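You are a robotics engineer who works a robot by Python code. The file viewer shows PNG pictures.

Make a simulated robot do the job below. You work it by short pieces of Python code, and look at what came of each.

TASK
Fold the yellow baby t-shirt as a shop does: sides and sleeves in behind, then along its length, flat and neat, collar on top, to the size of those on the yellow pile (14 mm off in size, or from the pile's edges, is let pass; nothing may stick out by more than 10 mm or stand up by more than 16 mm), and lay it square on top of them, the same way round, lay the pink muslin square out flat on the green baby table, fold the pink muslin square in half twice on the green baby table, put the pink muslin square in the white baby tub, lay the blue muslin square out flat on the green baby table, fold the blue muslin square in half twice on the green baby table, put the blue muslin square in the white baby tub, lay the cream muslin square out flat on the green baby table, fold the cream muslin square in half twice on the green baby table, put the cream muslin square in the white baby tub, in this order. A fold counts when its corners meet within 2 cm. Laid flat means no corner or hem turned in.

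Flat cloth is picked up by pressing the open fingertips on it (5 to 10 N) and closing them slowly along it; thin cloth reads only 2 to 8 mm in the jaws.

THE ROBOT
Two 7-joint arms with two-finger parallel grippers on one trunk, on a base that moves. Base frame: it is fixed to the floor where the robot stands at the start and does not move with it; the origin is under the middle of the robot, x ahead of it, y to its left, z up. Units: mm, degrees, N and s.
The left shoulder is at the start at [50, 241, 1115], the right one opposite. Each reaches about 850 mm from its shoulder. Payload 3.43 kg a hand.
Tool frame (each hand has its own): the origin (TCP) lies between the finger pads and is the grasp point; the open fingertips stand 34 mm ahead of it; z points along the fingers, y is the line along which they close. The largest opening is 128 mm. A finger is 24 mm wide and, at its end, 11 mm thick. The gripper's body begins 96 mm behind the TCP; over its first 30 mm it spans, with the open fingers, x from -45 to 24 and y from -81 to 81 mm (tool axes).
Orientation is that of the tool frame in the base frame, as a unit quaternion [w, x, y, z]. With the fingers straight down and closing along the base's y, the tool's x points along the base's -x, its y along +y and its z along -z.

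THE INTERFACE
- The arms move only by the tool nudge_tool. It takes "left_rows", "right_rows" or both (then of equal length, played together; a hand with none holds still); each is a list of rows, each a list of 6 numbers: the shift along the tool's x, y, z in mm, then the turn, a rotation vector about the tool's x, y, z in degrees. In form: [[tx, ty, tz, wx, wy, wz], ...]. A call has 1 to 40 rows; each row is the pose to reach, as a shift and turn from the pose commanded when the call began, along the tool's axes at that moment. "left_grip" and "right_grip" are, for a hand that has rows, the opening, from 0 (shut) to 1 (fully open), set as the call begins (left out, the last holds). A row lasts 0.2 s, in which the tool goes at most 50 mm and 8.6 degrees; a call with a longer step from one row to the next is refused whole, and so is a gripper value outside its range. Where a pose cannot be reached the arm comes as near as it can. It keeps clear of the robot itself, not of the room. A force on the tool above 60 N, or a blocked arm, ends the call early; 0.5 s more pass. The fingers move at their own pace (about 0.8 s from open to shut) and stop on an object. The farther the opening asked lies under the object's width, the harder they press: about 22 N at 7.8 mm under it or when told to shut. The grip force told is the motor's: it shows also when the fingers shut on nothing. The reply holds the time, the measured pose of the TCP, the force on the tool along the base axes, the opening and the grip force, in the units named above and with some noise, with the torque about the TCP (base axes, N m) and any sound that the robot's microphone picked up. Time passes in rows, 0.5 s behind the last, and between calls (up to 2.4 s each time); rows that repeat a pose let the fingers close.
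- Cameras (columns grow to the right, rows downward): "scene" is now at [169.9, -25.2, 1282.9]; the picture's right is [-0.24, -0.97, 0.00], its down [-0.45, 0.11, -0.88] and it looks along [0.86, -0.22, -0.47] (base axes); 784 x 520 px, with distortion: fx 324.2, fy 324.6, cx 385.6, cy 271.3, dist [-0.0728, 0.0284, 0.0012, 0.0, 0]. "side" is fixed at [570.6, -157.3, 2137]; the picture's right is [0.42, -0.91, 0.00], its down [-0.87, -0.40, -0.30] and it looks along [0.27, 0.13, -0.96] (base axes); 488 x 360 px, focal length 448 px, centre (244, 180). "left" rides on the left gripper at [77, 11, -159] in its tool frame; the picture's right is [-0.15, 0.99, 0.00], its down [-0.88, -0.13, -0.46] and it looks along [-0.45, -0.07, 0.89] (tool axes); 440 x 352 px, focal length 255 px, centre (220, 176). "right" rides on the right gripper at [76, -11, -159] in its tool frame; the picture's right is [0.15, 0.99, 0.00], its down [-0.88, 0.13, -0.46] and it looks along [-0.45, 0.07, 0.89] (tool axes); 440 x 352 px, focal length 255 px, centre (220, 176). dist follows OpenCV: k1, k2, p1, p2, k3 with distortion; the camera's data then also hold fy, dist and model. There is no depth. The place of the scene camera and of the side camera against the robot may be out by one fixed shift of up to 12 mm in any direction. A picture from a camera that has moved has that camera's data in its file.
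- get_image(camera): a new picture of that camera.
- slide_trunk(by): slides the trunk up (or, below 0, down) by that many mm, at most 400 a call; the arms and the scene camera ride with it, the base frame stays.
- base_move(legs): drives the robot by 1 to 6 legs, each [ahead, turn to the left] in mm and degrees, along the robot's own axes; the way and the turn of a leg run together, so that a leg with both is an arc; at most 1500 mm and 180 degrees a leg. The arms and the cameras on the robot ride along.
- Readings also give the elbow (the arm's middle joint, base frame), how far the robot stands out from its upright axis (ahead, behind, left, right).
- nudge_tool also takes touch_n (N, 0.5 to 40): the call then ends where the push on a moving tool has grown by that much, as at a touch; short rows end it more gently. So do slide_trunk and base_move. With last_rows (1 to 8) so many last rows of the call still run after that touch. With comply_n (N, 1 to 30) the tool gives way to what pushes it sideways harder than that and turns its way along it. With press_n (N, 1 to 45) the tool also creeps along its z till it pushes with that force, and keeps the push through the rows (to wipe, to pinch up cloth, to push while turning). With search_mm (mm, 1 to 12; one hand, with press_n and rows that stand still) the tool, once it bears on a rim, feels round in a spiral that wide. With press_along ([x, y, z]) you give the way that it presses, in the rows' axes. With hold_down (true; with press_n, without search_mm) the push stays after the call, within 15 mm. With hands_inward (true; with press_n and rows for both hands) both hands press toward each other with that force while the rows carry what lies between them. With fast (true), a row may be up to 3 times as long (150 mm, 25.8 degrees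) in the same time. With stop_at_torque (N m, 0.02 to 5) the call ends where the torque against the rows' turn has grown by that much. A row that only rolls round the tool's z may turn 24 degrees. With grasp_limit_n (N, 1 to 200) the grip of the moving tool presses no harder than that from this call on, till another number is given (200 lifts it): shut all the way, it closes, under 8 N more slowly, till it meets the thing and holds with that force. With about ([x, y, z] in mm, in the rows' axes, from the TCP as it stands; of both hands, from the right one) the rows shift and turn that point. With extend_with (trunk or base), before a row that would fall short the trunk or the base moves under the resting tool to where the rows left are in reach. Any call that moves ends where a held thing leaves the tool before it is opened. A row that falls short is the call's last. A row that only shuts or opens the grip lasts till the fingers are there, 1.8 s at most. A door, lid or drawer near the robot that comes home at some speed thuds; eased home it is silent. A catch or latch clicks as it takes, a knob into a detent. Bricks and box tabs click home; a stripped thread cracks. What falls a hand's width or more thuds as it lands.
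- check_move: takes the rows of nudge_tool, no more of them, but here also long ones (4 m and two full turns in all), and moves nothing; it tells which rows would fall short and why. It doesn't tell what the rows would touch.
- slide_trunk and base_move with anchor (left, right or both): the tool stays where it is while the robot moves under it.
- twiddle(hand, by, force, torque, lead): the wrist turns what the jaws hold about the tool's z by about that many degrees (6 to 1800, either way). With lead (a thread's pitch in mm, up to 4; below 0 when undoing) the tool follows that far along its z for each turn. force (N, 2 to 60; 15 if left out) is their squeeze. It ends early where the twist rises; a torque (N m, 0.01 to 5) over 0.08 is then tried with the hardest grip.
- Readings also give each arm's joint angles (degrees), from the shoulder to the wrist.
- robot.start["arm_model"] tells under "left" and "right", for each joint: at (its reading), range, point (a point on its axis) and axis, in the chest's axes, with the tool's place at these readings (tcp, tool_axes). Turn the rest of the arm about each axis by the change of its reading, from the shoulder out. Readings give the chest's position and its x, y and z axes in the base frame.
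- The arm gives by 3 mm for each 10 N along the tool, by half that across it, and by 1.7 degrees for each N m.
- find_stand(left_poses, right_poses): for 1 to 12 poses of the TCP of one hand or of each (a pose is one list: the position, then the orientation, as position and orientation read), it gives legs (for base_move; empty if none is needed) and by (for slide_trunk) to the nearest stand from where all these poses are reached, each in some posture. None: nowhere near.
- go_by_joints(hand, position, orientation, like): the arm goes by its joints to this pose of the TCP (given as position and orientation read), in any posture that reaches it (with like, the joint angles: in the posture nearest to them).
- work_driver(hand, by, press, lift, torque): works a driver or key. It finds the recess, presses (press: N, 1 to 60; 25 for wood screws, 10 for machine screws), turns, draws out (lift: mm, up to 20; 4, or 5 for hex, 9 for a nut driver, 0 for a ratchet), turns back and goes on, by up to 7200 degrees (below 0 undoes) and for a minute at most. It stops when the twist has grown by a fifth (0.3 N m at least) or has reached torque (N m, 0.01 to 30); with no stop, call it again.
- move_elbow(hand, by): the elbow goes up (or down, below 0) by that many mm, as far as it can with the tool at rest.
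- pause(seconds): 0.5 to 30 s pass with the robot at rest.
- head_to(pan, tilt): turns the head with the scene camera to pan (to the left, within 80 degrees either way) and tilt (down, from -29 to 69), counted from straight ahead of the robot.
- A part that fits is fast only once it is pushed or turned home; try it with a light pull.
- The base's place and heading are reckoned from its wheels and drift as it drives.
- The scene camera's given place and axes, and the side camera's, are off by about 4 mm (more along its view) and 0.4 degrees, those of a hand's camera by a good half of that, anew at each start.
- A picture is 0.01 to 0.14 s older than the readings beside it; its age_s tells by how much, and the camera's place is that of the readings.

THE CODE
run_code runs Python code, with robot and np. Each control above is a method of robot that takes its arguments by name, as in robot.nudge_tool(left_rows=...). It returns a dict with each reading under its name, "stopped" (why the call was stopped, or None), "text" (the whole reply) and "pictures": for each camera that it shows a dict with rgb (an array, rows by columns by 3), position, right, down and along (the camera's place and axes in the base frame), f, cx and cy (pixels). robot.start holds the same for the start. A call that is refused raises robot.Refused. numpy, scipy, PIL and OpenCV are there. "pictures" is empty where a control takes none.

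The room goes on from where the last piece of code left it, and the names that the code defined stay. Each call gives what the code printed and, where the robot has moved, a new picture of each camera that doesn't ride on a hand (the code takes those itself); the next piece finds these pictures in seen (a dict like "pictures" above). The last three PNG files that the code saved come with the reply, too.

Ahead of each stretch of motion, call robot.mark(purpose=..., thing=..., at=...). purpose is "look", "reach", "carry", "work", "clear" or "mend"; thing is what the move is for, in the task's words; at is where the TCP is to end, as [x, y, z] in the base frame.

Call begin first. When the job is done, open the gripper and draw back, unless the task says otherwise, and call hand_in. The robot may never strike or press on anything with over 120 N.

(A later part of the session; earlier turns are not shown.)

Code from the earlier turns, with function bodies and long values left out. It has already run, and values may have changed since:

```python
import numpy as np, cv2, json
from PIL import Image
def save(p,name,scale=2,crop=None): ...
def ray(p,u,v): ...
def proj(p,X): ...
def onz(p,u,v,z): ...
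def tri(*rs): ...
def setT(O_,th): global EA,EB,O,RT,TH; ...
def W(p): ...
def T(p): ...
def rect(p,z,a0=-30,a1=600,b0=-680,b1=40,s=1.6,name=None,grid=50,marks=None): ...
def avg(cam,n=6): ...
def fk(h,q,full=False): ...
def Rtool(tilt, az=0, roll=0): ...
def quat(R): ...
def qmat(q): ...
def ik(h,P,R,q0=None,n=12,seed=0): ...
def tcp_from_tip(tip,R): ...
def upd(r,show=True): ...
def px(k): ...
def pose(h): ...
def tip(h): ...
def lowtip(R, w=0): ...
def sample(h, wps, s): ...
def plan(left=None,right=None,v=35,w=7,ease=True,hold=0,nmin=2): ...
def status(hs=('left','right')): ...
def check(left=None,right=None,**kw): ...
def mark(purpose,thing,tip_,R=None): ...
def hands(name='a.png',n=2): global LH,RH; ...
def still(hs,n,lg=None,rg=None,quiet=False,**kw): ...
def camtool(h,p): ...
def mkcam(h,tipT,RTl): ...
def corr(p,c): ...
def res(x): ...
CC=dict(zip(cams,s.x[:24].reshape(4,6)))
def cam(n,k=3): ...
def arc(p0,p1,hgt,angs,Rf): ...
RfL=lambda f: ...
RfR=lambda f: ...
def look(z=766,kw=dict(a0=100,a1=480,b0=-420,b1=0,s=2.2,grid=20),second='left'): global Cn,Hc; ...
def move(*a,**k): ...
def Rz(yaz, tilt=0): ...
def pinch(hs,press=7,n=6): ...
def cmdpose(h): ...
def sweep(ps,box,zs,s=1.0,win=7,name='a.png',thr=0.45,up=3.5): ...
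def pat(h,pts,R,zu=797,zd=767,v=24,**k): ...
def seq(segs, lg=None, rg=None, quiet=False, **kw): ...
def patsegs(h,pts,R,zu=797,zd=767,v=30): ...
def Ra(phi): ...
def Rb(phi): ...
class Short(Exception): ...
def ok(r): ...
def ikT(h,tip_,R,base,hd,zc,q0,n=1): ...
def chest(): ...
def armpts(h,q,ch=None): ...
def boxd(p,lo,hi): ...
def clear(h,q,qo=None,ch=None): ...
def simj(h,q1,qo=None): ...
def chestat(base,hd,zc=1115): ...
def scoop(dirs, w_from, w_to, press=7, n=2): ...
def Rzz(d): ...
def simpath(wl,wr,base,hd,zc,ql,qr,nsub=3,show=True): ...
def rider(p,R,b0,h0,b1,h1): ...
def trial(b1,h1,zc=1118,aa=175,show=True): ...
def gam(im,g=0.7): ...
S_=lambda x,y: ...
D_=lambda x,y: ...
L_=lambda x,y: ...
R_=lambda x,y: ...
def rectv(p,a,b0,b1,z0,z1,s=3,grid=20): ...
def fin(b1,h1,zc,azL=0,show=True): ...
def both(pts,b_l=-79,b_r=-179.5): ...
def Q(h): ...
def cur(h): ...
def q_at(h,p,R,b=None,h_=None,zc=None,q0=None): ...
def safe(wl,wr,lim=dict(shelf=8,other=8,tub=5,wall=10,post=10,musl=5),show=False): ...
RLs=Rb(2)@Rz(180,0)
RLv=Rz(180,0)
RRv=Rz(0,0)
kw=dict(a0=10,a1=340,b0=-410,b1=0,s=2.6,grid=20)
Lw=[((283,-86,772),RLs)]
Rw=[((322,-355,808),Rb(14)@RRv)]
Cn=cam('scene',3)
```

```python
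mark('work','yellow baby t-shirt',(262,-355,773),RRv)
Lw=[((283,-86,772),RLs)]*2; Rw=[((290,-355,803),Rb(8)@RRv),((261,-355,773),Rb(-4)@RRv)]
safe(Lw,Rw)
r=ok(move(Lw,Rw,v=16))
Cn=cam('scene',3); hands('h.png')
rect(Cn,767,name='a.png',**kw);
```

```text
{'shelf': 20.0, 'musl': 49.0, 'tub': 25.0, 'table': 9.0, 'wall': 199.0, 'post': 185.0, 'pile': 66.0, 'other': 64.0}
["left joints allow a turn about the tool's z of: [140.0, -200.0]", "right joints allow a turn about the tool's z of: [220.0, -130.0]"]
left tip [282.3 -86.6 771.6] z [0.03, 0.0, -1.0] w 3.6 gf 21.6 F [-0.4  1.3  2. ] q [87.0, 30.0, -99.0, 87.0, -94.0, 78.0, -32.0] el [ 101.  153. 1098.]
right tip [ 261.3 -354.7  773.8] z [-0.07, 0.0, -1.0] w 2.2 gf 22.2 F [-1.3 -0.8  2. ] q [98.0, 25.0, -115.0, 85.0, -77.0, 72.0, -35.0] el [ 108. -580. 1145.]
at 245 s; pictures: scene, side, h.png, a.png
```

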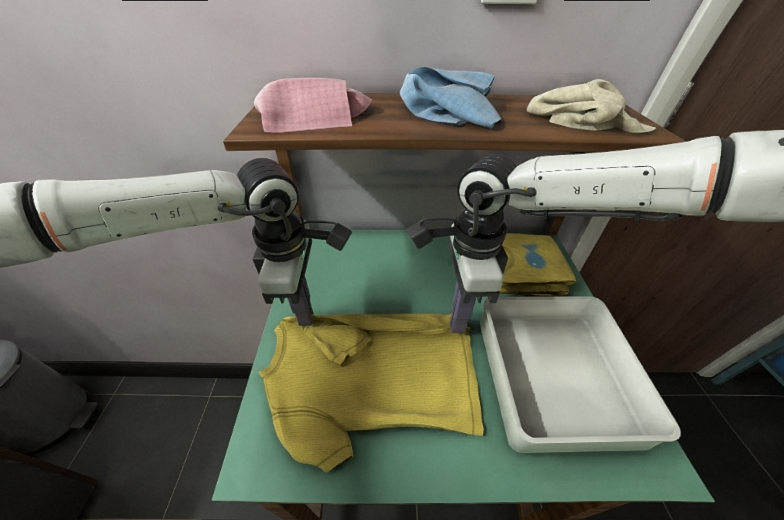

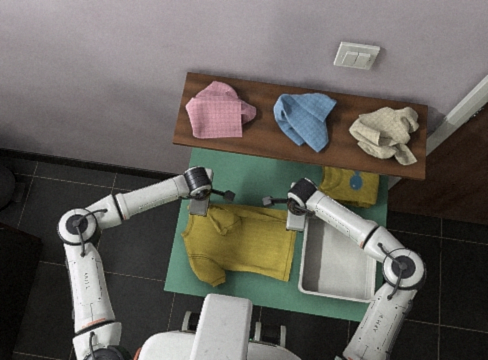

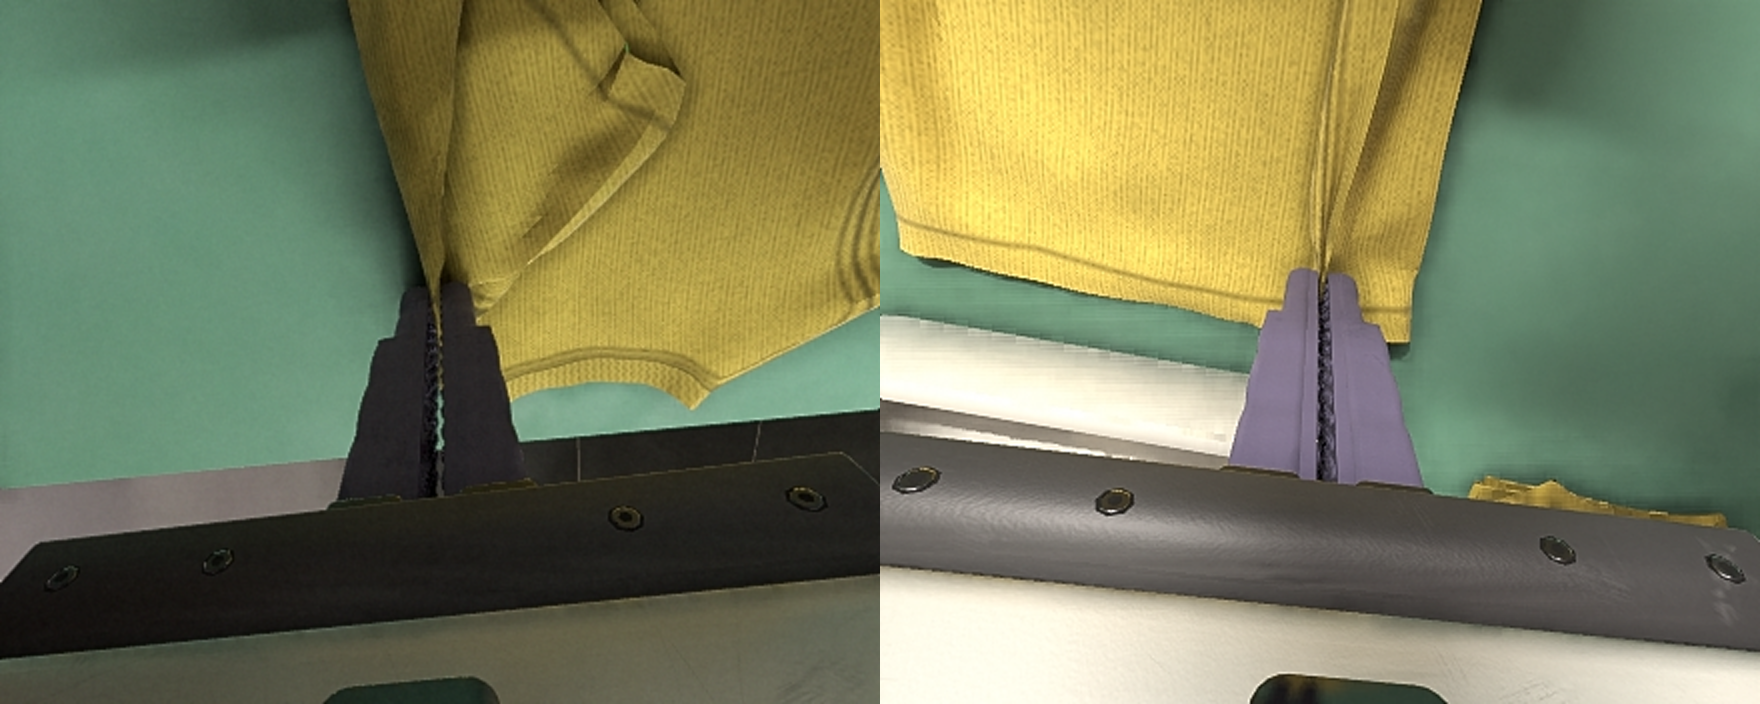

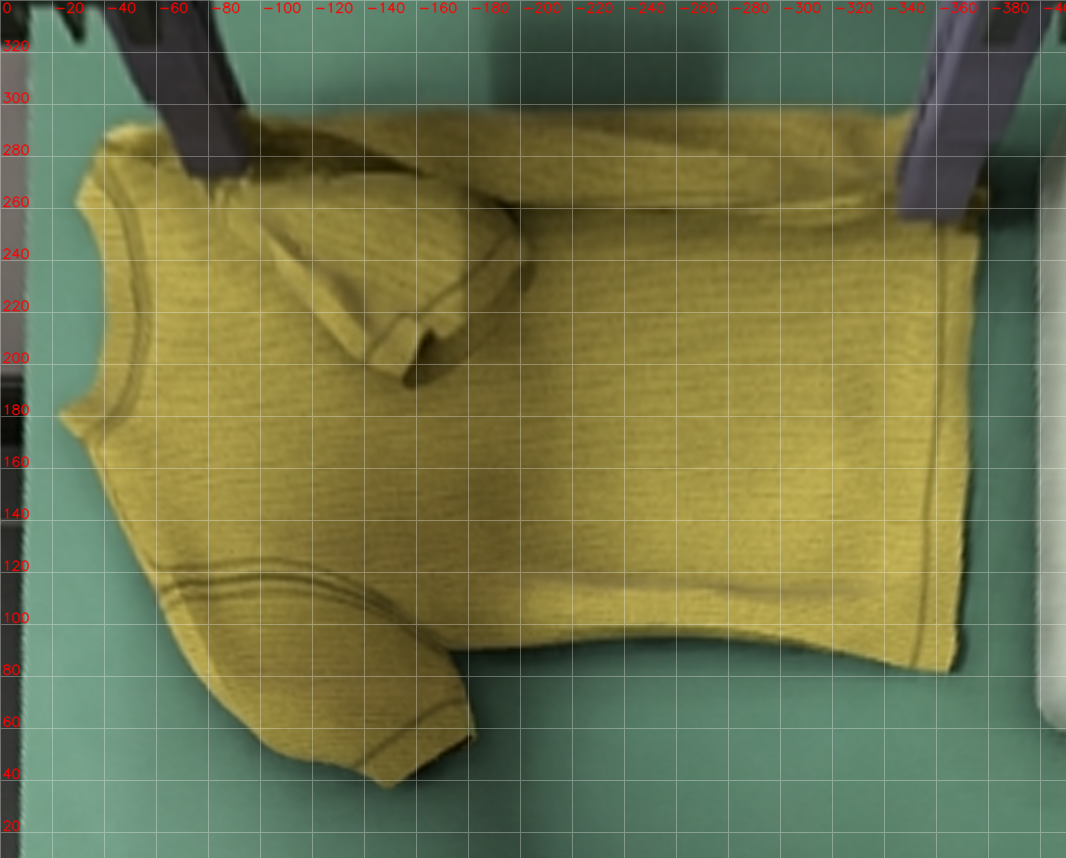

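```python
mark('reach','yellow baby t-shirt',(53,-125,810),RLv)
La=[((283,-86,771),Rb(3)@RLv)]; Ra0=[((261,-355,771),Rb(-4)@RRv)]
Lb_=[((295,-86,771),Rb(5)@RLv)]; Ra1=[((245,-355,770),Rb(-4)@RRv)]
Lc_=[((293,-86,795),Rb(5)@RLv),((180,-105,825),RLv),((55,-125,812),RLv)]; Ra2=[((243,-355,793),Rb(-4)@RRv),((170,-354,815),RRv),((91,-352,812),RRv)]
safe(La+Lb_+Lc_,Ra0+Ra1+Ra2,show=True)
```

```text
0 0.0 e 0.0 0.0 [  88   30 -100   87  -93   78  -31] [  89   27 -101   85  -87   80  -33] [20, 49, 25, 9, 210, 185, 90, 64]
0 1.0 e 0.0 0.0 [  87   30 -100   89  -95   77  -31] [  88   27 -101   85  -87   80  -33] [21, 50, 25, 8, 212, 187, 90, 65]
1 1.0 e 0.0 0.0 [ 87  30 -99  88 -97  77 -31] [  88   29 -101   89  -88   80  -30] [29, 58, 25, 7, 205, 180, 102, 67]
2 1.0 e 0.0 0.0 [  90   31 -100   89  -94   78  -30] [  92   29 -102   91  -85   81  -30] [30, 56, 25, 30, 207, 182, 103, 67]
3 1.0 e 0.0 0.0 [  97   35 -102  111  -87   80  -14] [  96   37 -102  114  -89   80  -14] [110, 142, 26, 53, 308, 285, 169, 47]
4 1.0 e 0.0 0.0 [  97   33 -105  134  -93   78   11] [  96   39 -103  130  -93   80    0] [199, 229, 28, 50, 397, 411, 242, 30]
{'shelf': 20.0, 'musl': 49.0, 'tub': 25.0, 'table': 7.0, 'wall': 205.0, 'post': 180.0, 'pile': 90.0, 'other': 30.0}
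at 245 s; pictures: none, as the robot has not moved
```

```python
r=ok(seq([dict(left=La,right=Ra0),dict(left=Lb_,right=Ra1,v=10),dict(left=Lc_,right=Ra2,v=35)],lg=15,rg=15))
Cn=cam('scene',3); hands('h.png'); Lc=corr(LH,CC['left']); Rc=corr(RH,CC['right'])
kw2=dict(a0=10,a1=200,b0=-400,b1=-10,s=3.2,grid=20)
Image.fromarray(np.vstack([rect(Cn,768,**{**kw2,'a1':320}),np.hstack([rect(Lc,768,**{**kw2,'b0':-230}),rect(Rc,768,**{**kw2,'b1':-230})])[:,:1248]])).save('a.png')
```

```text
t 248.6 rows 17
left tip [  54.4 -124.7  811.8] z [0.0, -0.0, -1.0] w 14.4 gf 0.1 F [ 1.4 -0.2  1.7] q [92.0, 34.0, -100.0, 134.0, -95.0, 83.0, 11.0] el [  92.  172. 1121.]
right tip [  91.3 -352.2  812.6] z [-0.0, -0.0, -1.0] w 15.2 gf 0.0 F [0.1 0.2 1.1] q [108.0, 35.0, -117.0, 130.0, -88.0, 69.0, 0.0] el [  73. -631. 1192.]
at 249 s; pictures: scene, side, h.png, a.png
```

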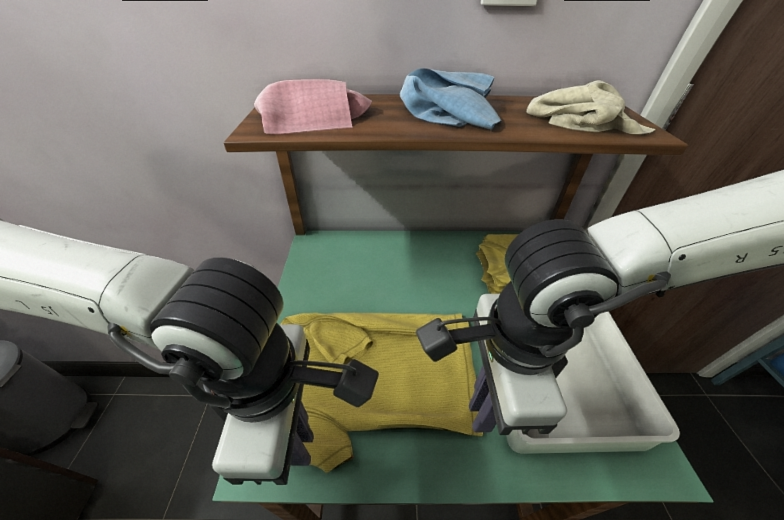

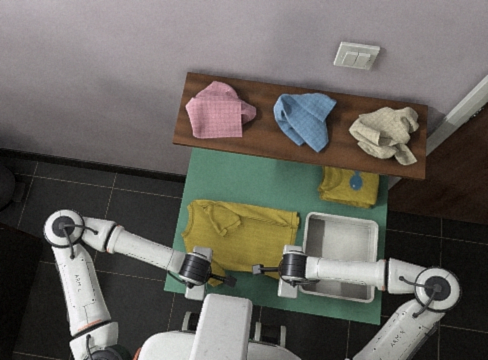

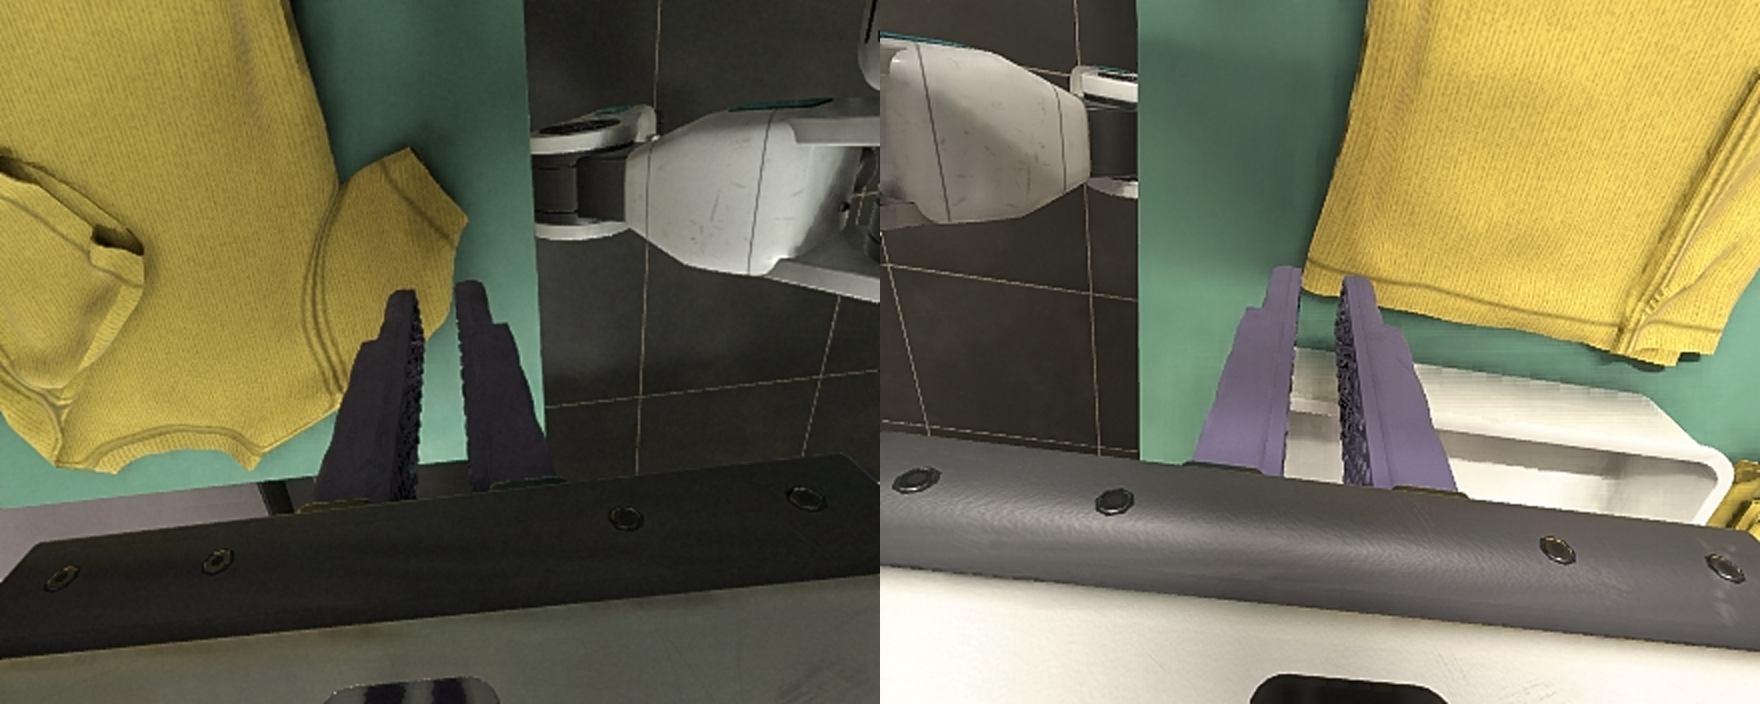

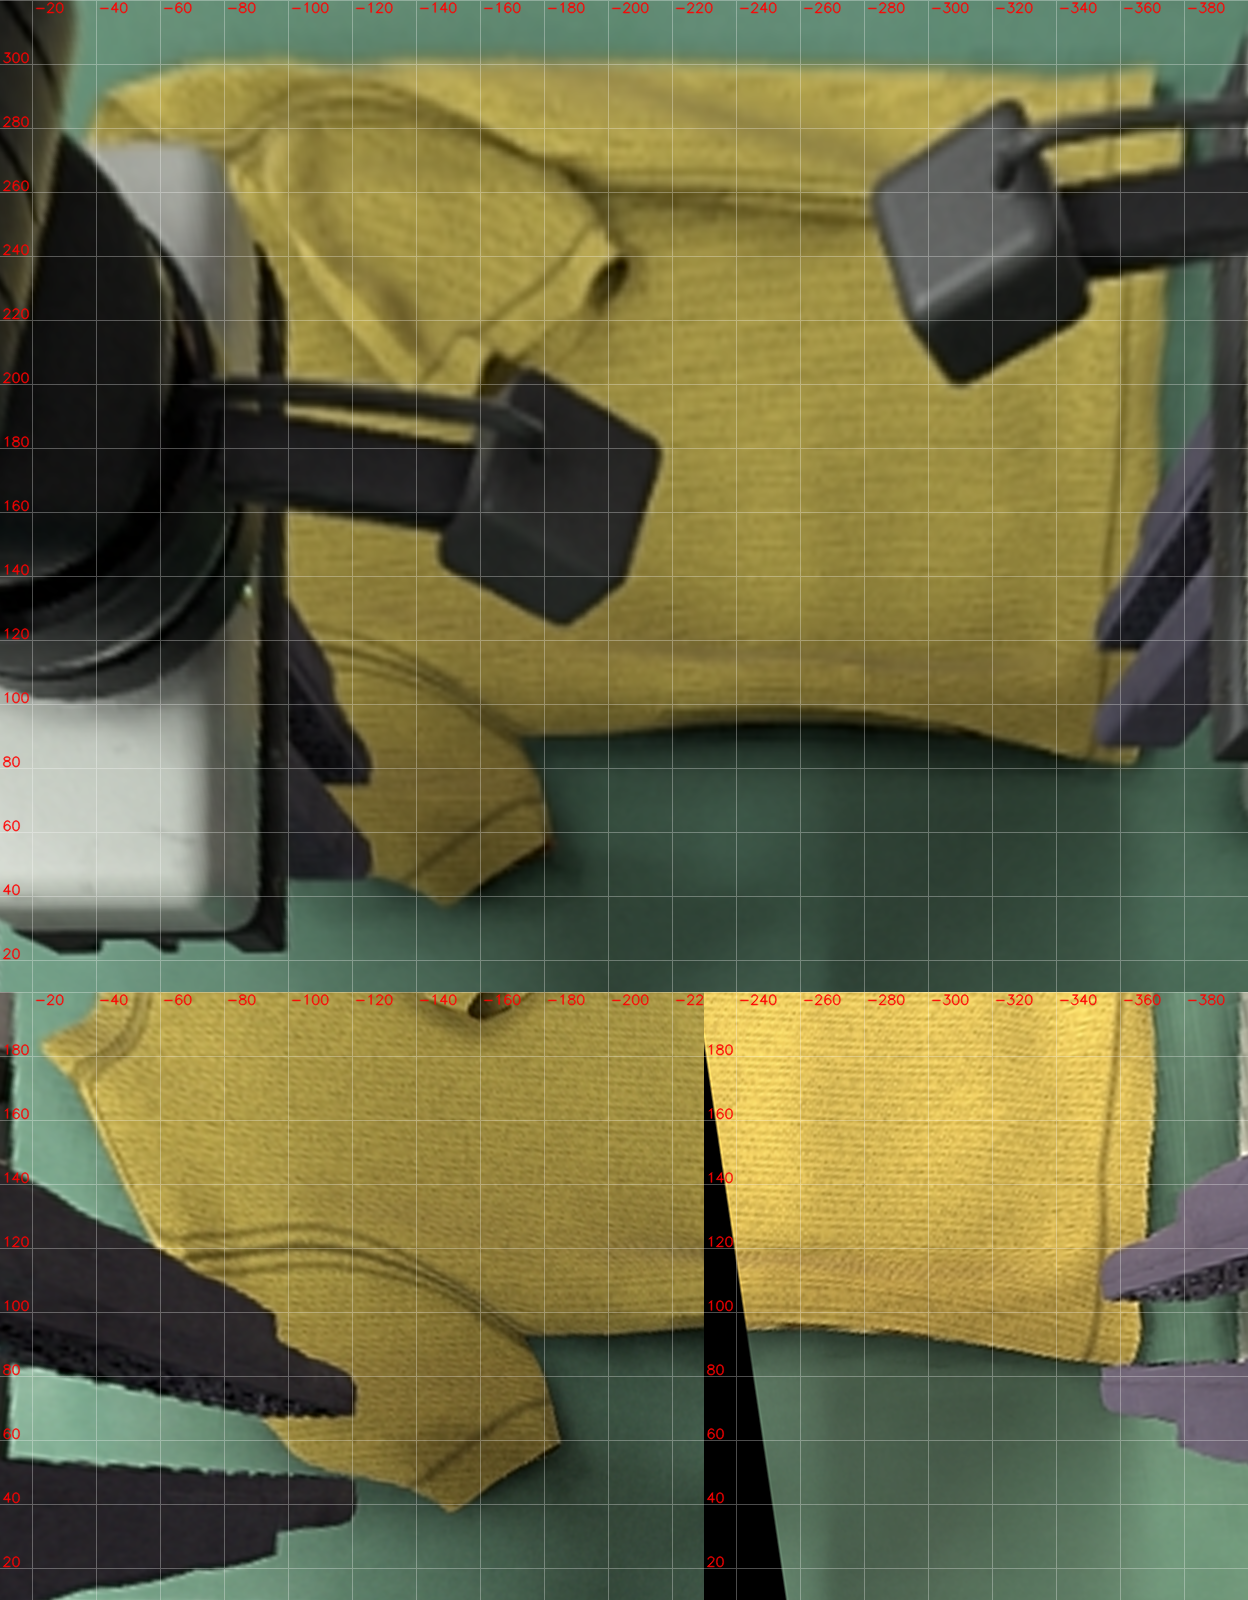

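```python
RLn=Rz(174,0)
mark('reach','yellow baby t-shirt',(56,-126,764),RLn)
Lw=[((56,-126,790),RLn),((56,-126,768),RLn)]; Rw=[((92,-351,790),RRv),((92,-351,768),RRv)]
safe(Lw,Rw)
r=ok(move(Lw,Rw,lg=28,rg=26,v=16,quiet=True))
pinch(['left','right'],press=7,n=4)
hands('h.png')
```

```text
{'shelf': 198.0, 'musl': 229.0, 'tub': 28.0, 'table': 6.0, 'wall': 396.0, 'post': 405.0, 'pile': 218.0, 'other': 21.0}
["left joints allow a turn about the tool's z of: [180.0, -170.0]", "right joints allow a turn about the tool's z of: [170.0, -170.0]"]
['left_mean force: [0.95, -1.22, 1.64]', 'right_mean force: [-0.04, -0.3, 0.96]']
['left_mean force: [-0.26, -0.12, 7.03]', 'right_mean force: [1.41, 1.06, 7.21]']
t 253.2
left tip [  55.4 -125.8  764.6] z [-0.0, -0.0, -1.0] w 2.8 gf 22.2 F [-0.2 -0.   6.7] q [86.0, 33.0, -105.0, 132.0, -104.0, 80.0, 5.0] el [  94.  167. 1092.]
right tip [  92.5 -350.6  762.4] z [0.01, 0.0, -1.0] w 2.4 gf 22.3 F [1.7 1.1 7.4] q [102.0, 33.0, -121.0, 128.0, -98.0, 65.0, 3.0] el [  85. -622. 1161.]
closing took 2.1999999999999886
at 253 s; pictures: scene, side, h.png
```

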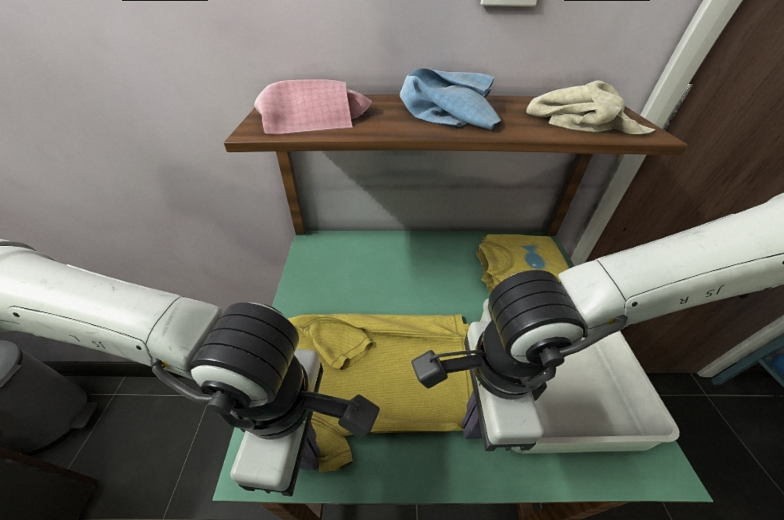

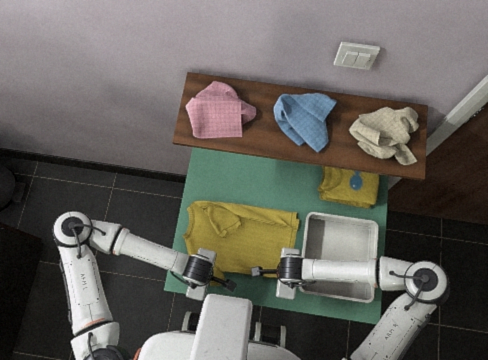

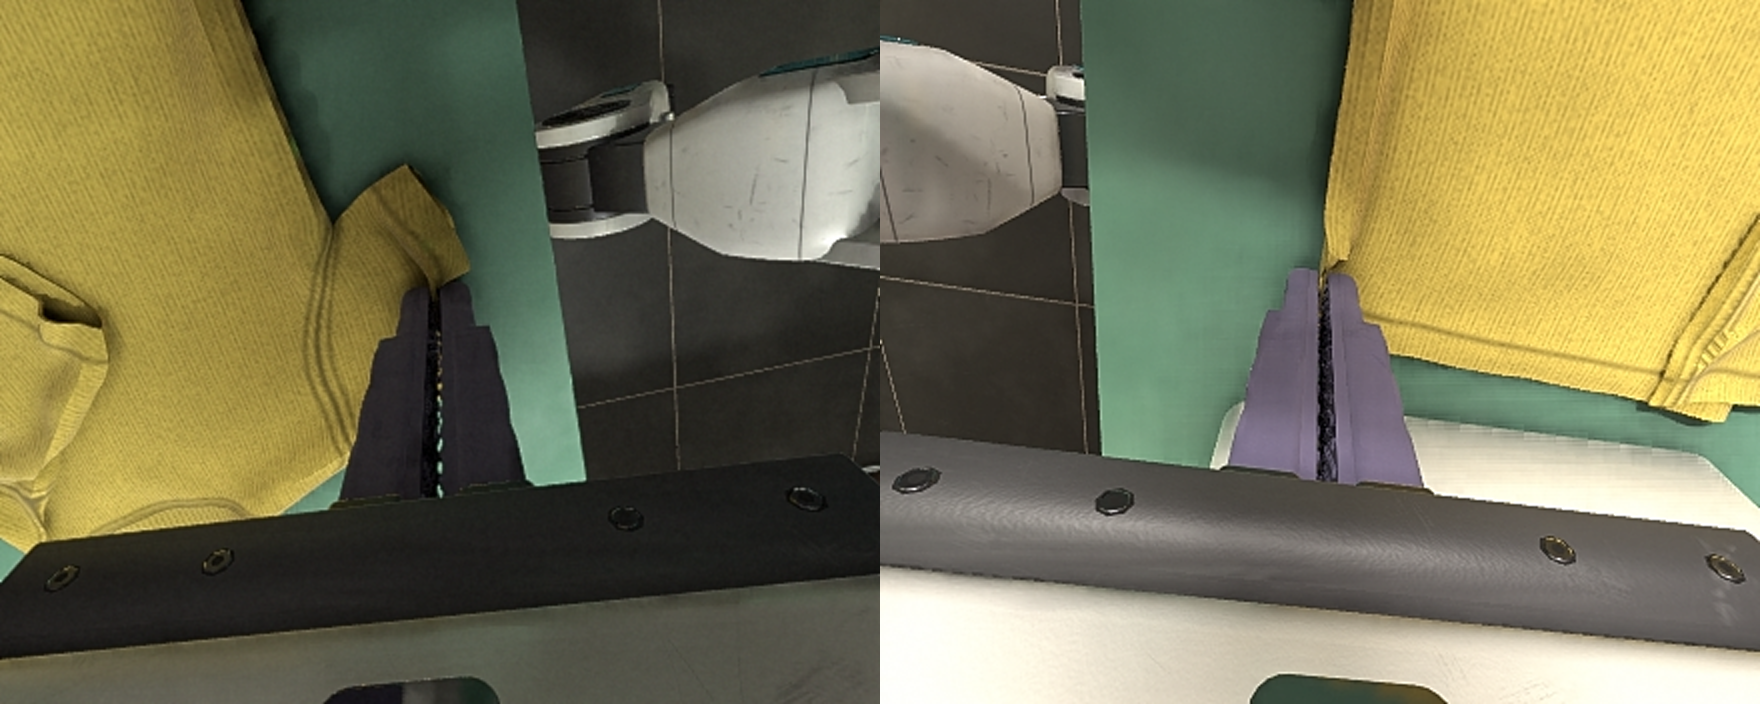

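```python
mark('work','yellow baby t-shirt',(228,-126,778),RLv)
Lw=[((98,-126,808),Rz(177,0)),((146,-126,842),Rz(180,0)),((195,-126,812),Rz(183,0)),((227,-126,780),Rb(3)@Rz(186,0))]
Rw=[((116,-351,788),RRv),((146,-352,807),RRv),((172,-352,792),RRv),((190,-352,773),Rb(3)@RRv)]
safe(Lw,Rw)
r=ok(move(Lw,Rw,v=22))
Cn=cam('scene',3); hands('h.png')
rect(Cn,769,name='a.png',a0=100,a1=330,b0=-400,b1=0,s=3.4,grid=20);
```

```text
{'shelf': 87.0, 'musl': 113.0, 'tub': 28.0, 'table': 0.0, 'wall': 266.0, 'post': 250.0, 'pile': 150.0, 'other': 22.0}
["left joints allow a turn about the tool's z of: [160.0, -180.0]", "right joints allow a turn about the tool's z of: [180.0, -150.0]"]
left tip [ 226.6 -126.8  780.6] z [0.05, 0.0, -1.0] w 2.8 gf 22.1 F [ 0.3 -1.5  1.3] q [89.0, 29.0, -100.0, 100.0, -96.0, 79.0, -12.0] el [ 104.  147. 1106.]
right tip [ 189.1 -352.6  772. ] z [0.05, -0.0, -1.0] w 2.2 gf 21.5 F [-0.6  0.3  2.3] q [102.0, 31.0, -118.0, 110.0, -91.0, 66.0, -13.0] el [  91. -613. 1163.]
at 256 s; pictures: scene, side, h.png, a.png
```

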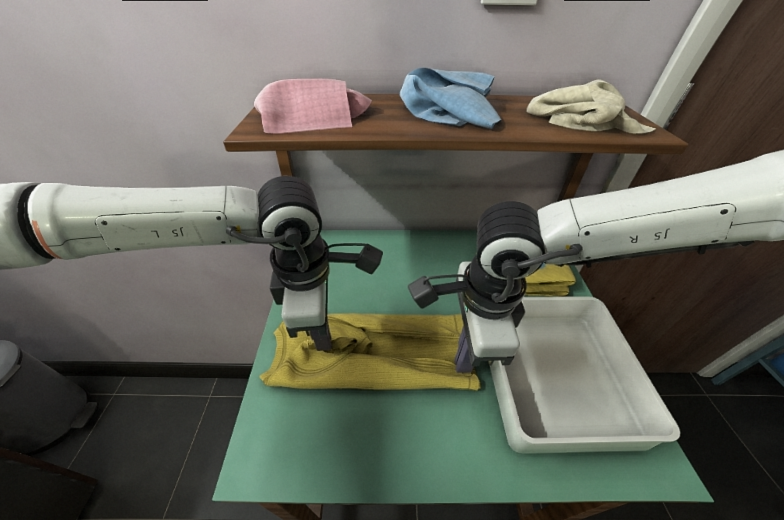

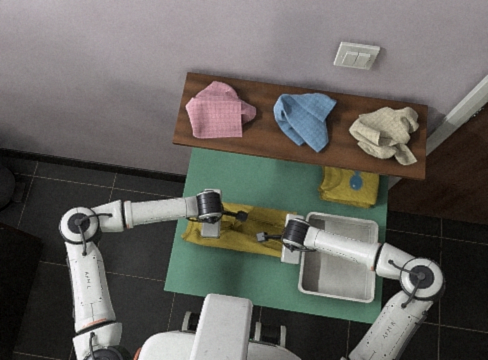

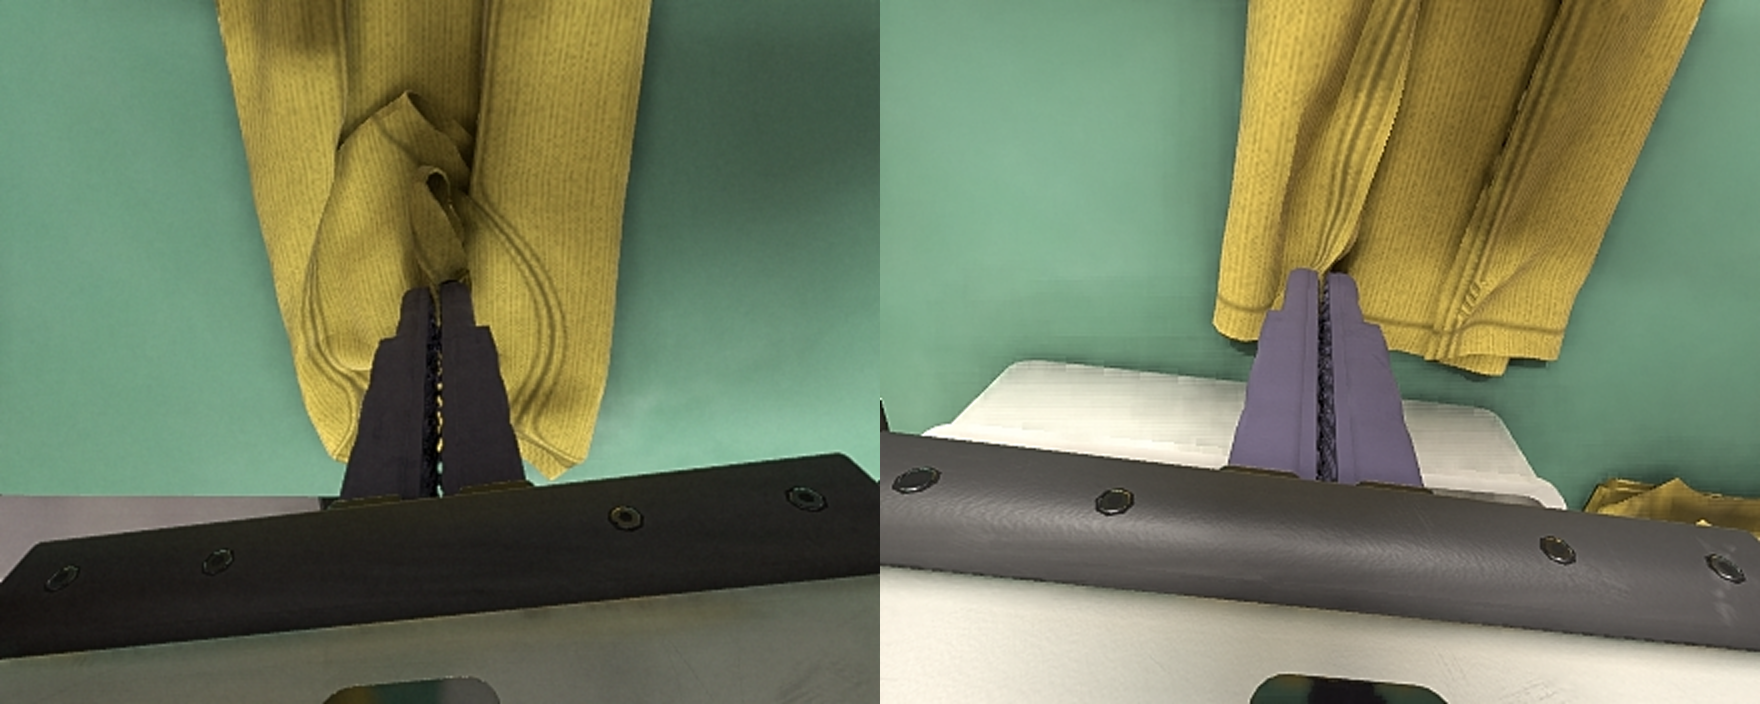

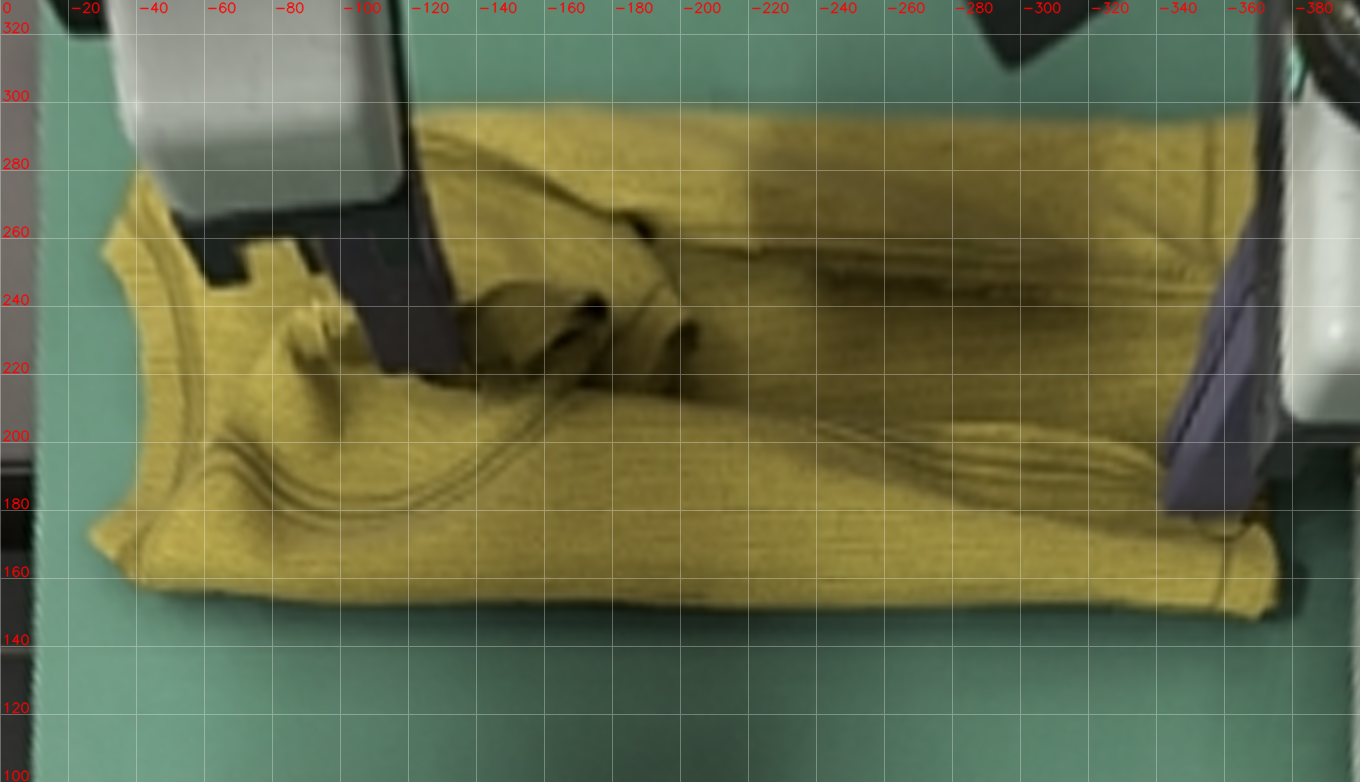

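```python
mark('clear','yellow baby t-shirt',(245,-130,830),RLv)
RL_=Rb(5)@Rz(186,0); RR_=Rb(5)@RRv
La=[((227,-126,778),RL_)]; Ra0=[((190,-352,771),RR_)]
Lb_=[((248,-131,777),RL_)]; Ra1=[((207,-352,771),RR_)]
Lc_=[((250,-131,800),RL_),((255,-90,850),Rz(180,-8))]; Ra2=[((209,-352,795),RR_),((225,-345,850),Rz(0,-10))]
safe(La+Lb_+Lc_,Ra0+Ra1+Ra2)
r=ok(seq([dict(left=La,right=Ra0),dict(left=Lb_,right=Ra1,v=10),dict(left=Lc_,right=Ra2,v=30)],lg=15,rg=15))
Cn=cam('scene',3); hands('h.png'); Lc=corr(LH,CC['left']); Rc=corr(RH,CC['right'])
rect(Cn,770,name='a.png',a0=100,a1=330,b0=-400,b1=0,s=3.4,grid=20);
Z=sweep([Lc,Cn],(140,310,-260,-20),np.arange(760,806,1.5),name='s.png',up=3.6,win=5)
```

```text
{'shelf': 31.0, 'musl': 63.0, 'tub': 27.0, 'table': 7.0, 'wall': 233.0, 'post': 208.0, 'pile': 131.0, 'other': 15.0}
t 259.6 rows 14
left tip [255.3 -90.9 850.3] z [0.0, -0.14, -0.99] w 14.8 gf 0.1 F [ 0.6  0.5 -0.6] q [92.0, 38.0, -92.0, 96.0, -84.0, 82.0, -32.0] el [  80.  190. 1124.]
right tip [ 226.1 -344.9  849.9] z [-0.0, 0.17, -0.98] w 15.2 gf 0.0 F [-0.8 -0.3  0.1] q [105.0, 38.0, -109.0, 103.0, -76.0, 69.0, -29.0] el [  70. -642. 1174.]
at 260 s; pictures: scene, side, h.png, a.png, s.png
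```

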